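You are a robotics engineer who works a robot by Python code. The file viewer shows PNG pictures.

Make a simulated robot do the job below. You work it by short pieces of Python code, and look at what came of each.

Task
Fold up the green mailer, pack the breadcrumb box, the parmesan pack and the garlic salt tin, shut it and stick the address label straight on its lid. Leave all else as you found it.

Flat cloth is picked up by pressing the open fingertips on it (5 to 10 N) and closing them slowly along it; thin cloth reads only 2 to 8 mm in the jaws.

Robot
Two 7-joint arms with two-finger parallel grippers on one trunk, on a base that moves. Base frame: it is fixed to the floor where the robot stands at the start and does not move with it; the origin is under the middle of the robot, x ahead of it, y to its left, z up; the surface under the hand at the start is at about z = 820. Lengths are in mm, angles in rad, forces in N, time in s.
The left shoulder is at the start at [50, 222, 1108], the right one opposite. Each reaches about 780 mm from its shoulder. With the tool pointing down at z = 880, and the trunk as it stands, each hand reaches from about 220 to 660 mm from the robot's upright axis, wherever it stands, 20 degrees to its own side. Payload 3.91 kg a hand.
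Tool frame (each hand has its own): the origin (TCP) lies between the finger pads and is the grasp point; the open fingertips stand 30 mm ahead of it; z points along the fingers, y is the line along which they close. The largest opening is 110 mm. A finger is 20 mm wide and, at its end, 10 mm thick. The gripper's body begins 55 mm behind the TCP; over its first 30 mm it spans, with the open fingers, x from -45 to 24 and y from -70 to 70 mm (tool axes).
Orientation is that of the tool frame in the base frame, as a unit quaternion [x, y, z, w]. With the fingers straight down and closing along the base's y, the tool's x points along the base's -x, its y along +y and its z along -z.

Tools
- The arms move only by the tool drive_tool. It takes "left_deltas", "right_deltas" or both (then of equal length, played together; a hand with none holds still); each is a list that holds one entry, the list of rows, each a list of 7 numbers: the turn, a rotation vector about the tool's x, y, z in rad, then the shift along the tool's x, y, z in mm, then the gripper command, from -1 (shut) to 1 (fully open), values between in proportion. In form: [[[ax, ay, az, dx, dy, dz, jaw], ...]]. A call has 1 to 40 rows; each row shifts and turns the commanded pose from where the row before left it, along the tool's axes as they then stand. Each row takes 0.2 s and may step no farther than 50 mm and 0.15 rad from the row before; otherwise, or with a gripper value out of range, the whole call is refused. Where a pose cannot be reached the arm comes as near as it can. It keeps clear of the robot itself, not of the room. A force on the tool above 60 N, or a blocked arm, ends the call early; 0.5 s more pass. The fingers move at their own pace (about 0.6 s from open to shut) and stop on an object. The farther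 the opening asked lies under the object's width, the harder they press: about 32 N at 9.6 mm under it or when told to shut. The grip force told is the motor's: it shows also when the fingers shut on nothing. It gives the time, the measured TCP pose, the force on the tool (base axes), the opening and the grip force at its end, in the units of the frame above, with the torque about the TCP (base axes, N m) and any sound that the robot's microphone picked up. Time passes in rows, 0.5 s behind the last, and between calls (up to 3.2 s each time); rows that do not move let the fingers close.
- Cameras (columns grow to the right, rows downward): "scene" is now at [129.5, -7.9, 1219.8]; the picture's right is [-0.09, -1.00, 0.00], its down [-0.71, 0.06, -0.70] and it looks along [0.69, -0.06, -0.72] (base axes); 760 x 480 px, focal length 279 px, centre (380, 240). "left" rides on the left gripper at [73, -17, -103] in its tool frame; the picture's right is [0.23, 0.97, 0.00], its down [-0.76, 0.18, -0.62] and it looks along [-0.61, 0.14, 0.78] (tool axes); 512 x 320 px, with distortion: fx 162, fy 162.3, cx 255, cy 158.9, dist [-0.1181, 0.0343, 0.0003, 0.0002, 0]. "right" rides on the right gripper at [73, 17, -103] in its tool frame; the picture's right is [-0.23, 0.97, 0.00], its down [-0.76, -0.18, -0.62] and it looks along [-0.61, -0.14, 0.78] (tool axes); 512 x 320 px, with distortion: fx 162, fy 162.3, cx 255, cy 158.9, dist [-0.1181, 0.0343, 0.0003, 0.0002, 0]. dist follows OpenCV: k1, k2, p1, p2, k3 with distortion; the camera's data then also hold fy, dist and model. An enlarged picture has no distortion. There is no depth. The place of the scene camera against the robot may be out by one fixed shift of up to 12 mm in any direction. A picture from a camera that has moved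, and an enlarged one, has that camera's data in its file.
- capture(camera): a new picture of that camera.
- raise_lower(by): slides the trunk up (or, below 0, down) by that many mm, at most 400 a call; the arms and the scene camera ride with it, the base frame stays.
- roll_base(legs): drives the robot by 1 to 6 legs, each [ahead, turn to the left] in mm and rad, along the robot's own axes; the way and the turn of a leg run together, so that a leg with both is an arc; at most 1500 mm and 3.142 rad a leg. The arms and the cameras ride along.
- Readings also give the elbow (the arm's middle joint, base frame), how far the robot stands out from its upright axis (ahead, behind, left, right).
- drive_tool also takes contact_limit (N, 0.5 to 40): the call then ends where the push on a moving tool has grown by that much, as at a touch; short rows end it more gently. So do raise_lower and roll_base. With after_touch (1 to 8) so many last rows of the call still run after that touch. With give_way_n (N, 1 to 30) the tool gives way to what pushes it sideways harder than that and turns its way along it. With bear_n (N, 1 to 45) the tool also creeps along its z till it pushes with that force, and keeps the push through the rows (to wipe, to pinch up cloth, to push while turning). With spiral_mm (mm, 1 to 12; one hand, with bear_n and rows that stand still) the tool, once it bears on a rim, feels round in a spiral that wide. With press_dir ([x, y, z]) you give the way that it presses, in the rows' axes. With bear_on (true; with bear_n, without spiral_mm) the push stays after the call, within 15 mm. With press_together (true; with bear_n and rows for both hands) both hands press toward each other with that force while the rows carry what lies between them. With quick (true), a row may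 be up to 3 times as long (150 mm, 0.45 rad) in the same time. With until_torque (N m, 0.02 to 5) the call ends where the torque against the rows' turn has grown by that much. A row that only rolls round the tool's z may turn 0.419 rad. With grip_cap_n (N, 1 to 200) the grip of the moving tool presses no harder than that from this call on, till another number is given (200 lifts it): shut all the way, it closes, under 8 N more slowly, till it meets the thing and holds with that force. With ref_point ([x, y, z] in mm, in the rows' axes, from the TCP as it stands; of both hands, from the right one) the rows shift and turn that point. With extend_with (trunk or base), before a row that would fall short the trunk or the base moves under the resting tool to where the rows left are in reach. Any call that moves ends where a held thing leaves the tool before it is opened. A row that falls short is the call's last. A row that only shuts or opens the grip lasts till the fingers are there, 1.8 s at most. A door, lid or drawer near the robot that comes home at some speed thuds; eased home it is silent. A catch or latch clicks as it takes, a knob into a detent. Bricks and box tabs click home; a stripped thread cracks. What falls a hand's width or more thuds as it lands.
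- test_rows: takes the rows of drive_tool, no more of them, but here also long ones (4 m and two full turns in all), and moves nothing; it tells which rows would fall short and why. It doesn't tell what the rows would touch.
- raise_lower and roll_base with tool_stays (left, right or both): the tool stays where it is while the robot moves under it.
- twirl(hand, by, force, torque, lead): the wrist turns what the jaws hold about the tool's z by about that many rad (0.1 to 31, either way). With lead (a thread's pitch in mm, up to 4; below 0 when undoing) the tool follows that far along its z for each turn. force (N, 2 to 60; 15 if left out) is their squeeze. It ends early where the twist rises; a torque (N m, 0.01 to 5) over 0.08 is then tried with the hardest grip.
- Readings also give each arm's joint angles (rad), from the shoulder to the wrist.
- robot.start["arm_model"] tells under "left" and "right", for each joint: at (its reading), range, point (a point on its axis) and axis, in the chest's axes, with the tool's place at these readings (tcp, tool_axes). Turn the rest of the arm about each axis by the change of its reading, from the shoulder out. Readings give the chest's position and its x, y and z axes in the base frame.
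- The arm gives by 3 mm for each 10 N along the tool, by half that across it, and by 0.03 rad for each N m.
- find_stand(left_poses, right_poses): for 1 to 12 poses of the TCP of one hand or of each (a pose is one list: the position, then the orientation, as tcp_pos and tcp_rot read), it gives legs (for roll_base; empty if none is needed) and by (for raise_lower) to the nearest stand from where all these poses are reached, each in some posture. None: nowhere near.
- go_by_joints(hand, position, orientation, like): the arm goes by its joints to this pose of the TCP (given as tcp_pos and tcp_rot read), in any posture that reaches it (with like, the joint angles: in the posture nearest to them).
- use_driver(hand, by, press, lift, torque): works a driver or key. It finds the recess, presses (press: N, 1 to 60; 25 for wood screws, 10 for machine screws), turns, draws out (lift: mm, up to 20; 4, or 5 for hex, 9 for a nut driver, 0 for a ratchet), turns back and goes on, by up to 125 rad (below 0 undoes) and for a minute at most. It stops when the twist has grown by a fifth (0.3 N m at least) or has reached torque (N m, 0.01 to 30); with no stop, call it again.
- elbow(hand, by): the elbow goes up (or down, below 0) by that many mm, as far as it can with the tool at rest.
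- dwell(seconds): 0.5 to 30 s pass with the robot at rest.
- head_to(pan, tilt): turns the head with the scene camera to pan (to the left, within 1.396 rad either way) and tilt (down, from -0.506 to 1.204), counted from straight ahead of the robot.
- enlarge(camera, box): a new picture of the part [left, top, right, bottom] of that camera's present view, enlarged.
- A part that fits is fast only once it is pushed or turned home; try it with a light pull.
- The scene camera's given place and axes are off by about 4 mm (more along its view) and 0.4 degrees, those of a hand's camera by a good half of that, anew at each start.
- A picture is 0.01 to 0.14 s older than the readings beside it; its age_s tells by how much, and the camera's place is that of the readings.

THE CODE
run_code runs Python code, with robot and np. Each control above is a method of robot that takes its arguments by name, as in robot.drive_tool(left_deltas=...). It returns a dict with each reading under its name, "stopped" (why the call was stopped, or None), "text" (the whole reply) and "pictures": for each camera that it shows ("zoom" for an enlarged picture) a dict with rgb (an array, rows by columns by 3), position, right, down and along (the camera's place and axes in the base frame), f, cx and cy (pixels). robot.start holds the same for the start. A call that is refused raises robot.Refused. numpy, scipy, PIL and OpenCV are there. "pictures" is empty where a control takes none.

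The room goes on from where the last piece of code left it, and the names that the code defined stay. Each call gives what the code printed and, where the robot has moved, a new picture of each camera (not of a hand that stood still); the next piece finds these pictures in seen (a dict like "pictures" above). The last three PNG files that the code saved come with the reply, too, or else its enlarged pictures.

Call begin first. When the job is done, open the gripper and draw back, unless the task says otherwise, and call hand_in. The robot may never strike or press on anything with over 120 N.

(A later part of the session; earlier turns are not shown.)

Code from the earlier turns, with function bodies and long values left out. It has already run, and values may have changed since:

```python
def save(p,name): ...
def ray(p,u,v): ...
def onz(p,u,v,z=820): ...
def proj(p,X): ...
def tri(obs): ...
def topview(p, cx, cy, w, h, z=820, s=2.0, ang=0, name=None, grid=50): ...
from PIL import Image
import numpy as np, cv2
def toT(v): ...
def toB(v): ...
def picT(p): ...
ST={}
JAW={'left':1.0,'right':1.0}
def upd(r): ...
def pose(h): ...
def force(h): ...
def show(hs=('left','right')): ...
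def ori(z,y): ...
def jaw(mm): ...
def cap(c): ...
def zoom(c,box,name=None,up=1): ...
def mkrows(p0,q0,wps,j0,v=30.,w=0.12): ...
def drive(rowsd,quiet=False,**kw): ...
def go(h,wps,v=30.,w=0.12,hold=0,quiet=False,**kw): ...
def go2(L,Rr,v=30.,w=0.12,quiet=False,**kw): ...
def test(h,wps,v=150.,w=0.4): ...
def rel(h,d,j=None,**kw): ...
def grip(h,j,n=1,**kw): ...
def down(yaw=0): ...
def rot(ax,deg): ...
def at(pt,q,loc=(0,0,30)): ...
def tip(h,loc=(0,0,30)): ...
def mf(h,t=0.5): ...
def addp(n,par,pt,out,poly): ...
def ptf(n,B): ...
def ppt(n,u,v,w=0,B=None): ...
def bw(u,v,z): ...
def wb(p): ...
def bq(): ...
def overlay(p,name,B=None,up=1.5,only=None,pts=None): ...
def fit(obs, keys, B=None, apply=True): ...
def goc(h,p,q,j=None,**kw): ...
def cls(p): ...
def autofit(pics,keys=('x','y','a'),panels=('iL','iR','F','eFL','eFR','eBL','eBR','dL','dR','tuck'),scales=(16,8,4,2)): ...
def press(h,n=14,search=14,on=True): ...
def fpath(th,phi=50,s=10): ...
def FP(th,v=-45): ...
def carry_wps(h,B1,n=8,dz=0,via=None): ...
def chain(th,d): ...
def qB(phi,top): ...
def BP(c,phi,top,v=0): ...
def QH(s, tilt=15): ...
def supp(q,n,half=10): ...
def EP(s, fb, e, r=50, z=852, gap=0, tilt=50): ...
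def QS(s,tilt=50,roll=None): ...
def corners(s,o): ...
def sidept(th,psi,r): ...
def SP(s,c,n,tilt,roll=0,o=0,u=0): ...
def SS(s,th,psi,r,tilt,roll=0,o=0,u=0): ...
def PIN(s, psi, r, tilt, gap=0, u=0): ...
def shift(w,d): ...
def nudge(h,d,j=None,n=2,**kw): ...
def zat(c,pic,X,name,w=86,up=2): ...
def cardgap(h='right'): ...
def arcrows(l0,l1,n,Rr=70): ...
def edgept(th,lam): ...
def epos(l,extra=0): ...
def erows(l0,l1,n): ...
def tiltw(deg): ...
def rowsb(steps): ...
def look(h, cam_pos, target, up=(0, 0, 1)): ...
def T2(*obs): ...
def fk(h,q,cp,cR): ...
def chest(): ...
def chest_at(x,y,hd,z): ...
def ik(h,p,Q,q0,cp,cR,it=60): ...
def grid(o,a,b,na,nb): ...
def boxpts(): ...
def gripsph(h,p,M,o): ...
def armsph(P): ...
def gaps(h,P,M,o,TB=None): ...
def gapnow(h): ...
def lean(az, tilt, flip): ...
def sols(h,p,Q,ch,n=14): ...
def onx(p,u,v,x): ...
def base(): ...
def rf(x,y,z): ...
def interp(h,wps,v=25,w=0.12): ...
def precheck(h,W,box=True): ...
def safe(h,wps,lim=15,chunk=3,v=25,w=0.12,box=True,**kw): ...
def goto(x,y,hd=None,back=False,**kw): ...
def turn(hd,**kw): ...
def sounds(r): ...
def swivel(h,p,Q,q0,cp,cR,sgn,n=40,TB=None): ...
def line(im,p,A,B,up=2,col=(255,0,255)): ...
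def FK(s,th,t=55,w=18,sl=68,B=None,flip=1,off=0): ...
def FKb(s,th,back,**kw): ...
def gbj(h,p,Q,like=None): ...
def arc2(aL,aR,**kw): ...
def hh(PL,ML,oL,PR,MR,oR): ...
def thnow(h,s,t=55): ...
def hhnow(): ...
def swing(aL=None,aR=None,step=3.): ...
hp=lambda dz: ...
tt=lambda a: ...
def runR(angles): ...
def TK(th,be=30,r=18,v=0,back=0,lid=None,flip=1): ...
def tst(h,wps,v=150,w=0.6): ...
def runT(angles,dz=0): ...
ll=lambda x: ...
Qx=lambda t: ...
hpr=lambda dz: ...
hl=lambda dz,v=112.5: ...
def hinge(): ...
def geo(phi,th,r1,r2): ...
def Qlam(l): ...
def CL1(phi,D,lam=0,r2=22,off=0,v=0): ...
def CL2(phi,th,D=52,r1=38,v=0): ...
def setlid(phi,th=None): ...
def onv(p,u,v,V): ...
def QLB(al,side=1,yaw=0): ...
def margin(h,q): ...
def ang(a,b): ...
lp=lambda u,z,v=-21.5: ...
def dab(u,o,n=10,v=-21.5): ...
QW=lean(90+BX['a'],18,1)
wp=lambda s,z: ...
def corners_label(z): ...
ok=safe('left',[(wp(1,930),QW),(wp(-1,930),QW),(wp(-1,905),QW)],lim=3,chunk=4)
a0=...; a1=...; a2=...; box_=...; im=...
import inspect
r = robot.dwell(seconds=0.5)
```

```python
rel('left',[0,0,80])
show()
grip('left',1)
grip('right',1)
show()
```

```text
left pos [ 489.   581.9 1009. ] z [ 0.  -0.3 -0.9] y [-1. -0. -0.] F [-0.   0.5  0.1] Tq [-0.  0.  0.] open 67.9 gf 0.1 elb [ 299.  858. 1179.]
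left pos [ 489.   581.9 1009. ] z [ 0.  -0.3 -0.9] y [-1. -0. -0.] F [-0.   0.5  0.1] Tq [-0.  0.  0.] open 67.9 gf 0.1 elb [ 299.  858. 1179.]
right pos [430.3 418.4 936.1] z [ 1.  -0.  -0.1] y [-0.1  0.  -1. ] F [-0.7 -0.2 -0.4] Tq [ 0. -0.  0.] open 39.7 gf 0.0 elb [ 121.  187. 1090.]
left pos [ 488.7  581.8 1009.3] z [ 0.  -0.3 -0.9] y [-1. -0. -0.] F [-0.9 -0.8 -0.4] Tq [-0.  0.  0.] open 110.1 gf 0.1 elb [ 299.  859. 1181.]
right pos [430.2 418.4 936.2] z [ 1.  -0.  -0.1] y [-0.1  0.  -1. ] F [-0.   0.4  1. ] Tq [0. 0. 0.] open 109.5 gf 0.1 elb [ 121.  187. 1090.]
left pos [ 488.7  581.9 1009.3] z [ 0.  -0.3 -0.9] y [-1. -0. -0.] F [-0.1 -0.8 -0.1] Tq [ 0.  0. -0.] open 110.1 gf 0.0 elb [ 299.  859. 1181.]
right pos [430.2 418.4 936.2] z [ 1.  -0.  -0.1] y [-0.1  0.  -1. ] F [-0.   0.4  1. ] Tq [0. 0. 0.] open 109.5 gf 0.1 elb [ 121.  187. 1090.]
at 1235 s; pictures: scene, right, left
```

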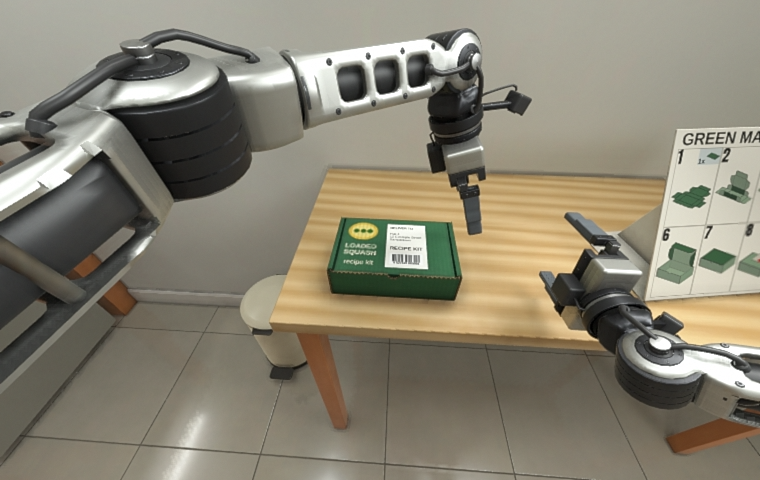

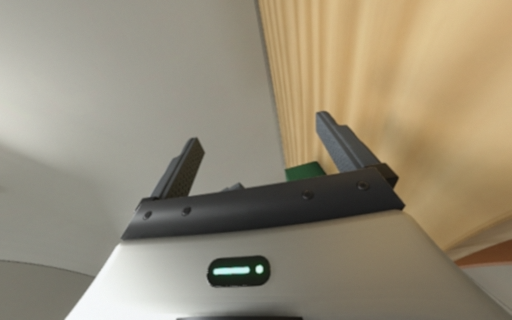

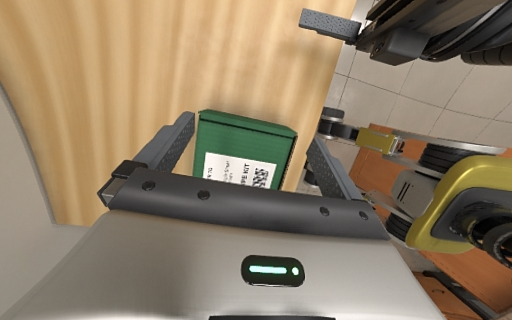

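```python
zoom('scene',[315,190,475,310],'s0.png',up=1.5)
r=robot.roll_base(legs=[[-70,0]])
print(r['stopped'], r['text'][-500:])
upd(r)
r=robot.dwell(seconds=8)
upd(r)
show()
zoom('scene',[325,170,475,280],'s1.png',up=1.5)
```

```text
None  0.4]
right_wrist_torque: [0.05, 0.01, -0.02]
right_opening: 109.5
right_finger_force: 0.0
right_joint angles: [0.909, 1.332, -1.646, 2.281, -0.648, -1.131, 0.386]
right_elbow: [98.3, 165.8, 1091.1]
trunk travel left (down, up): [-390.0, 93.0]
robot x, y, heading: [78.3, 681.9, -0.195]
stands out: [582.0, 293.0, 293.0, 569.0]
chest position: [79.1, 685.1, 1147.4]
chest axes: [[0.9813, -0.1926, 0.0004], [0.1926, 0.9813, 0.0], [-0.0004, 0.0001, 1.0]]
head pan, tilt: [-0.002, 0.752]
stops so far: 1
left pos [ 421.2  577.7 1008.2] z [ 0.  -0.3 -0.9] y [-1. -0. -0.] F [-0.5  0.4  0.6] Tq [0. 0. 0.] open 110.1 gf 0.0 elb [ 231.  852. 1181.]
right pos [361.4 414.  936.6] z [ 1.  -0.  -0.1] y [-0.1  0.  -1. ] F [-0.6  0.5 -0.2] Tq [0. 0. 0.] open 109.5 gf 0.0 elb [  57.  182. 1094.]
at 1244 s; pictures: scene, right, left, s0.png, s1.png
```

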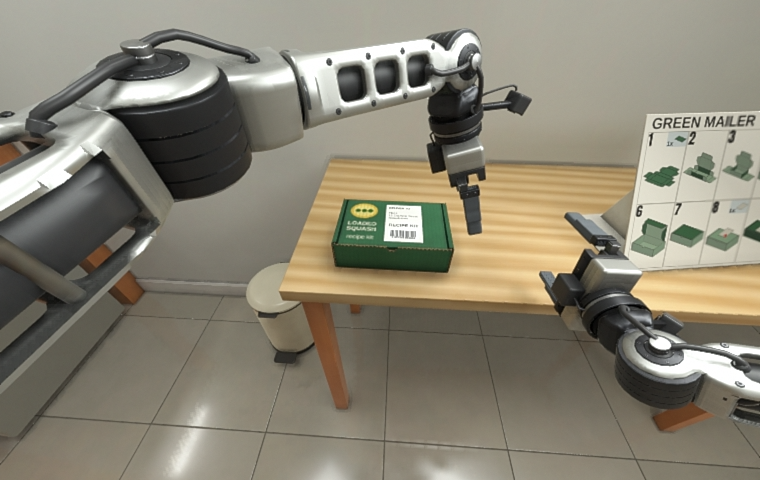

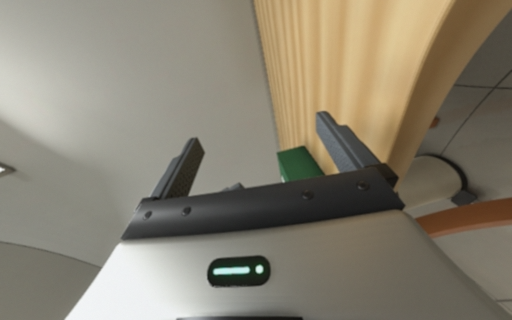

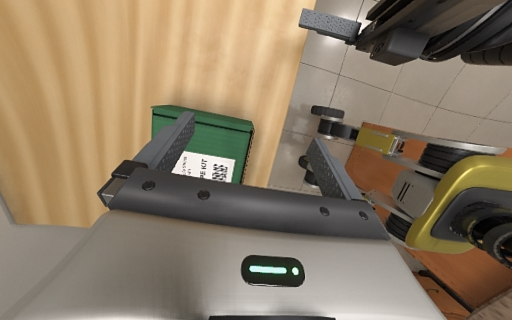

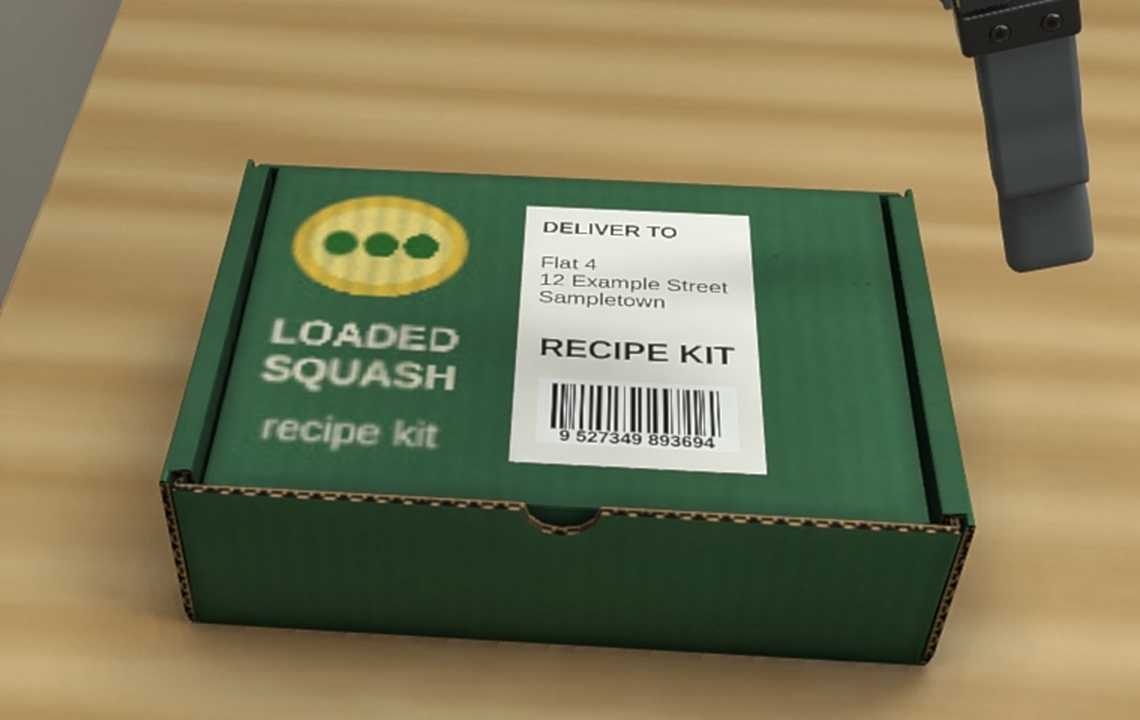

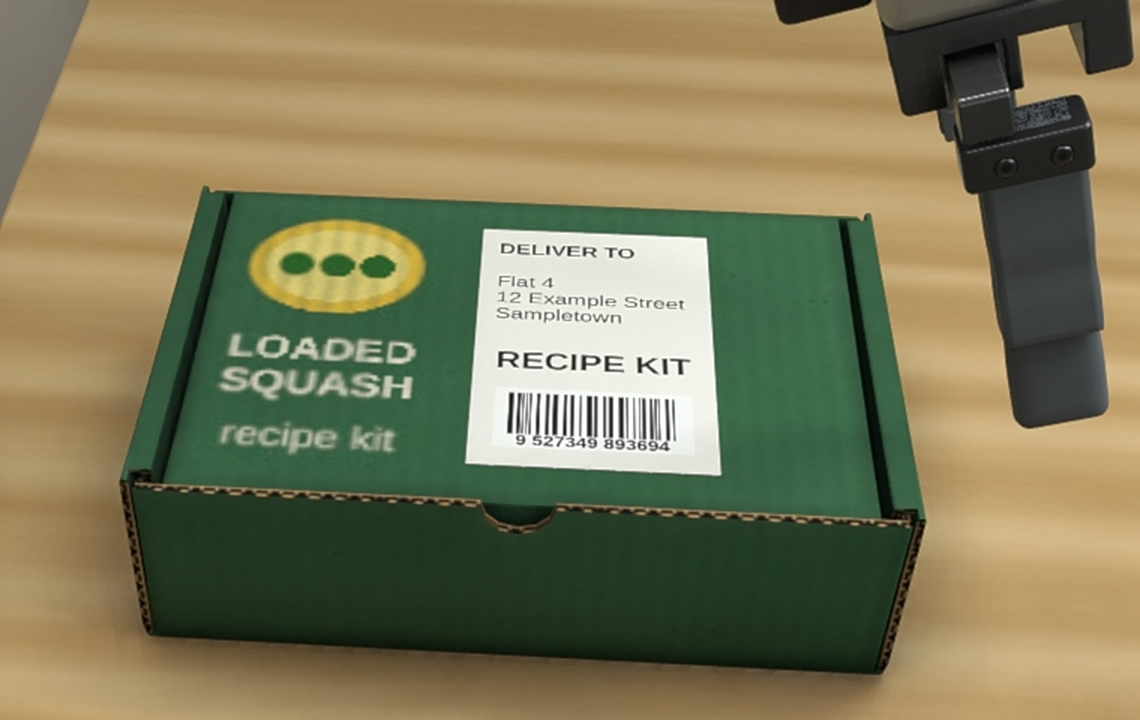

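```python
rel('left',[-40,0,40])
r=robot.head_to(pan=-0.7,tilt=0.6)
upd(r)
show()
```

```text
left pos [ 383.3  578.  1046.9] z [ 0.  -0.3 -0.9] y [-1. -0. -0.] F [0.6 0.5 0.1] Tq [ 0. -0.  0.] open 110.1 gf 0.1 elb [ 228.  879. 1209.]
left pos [ 383.6  577.7 1046.1] z [ 0.  -0.3 -0.9] y [-1. -0. -0.] F [-1.1 -0.6  0.9] Tq [-0. -0.  0.] open 110.1 gf 0.0 elb [ 228.  879. 1209.]
right pos [361.4 414.1 936.6] z [ 1.  -0.  -0.1] y [-0.1  0.  -1. ] F [0.8 0.6 0. ] Tq [-0.  0.  0.] open 109.5 gf 0.0 elb [  57.  182. 1094.]
at 1247 s; pictures: scene, left
```

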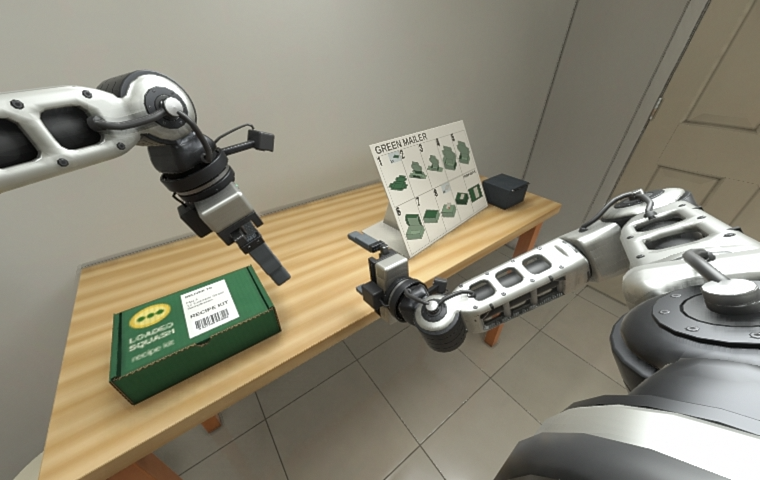

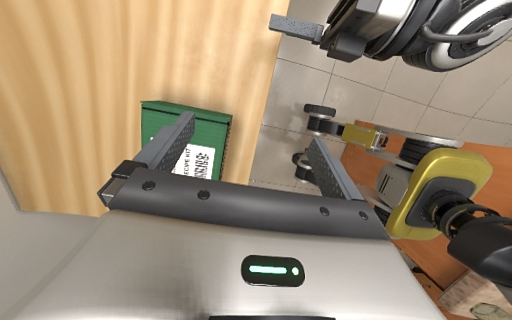

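Request:
hand_in()

```text
Handed in.
```

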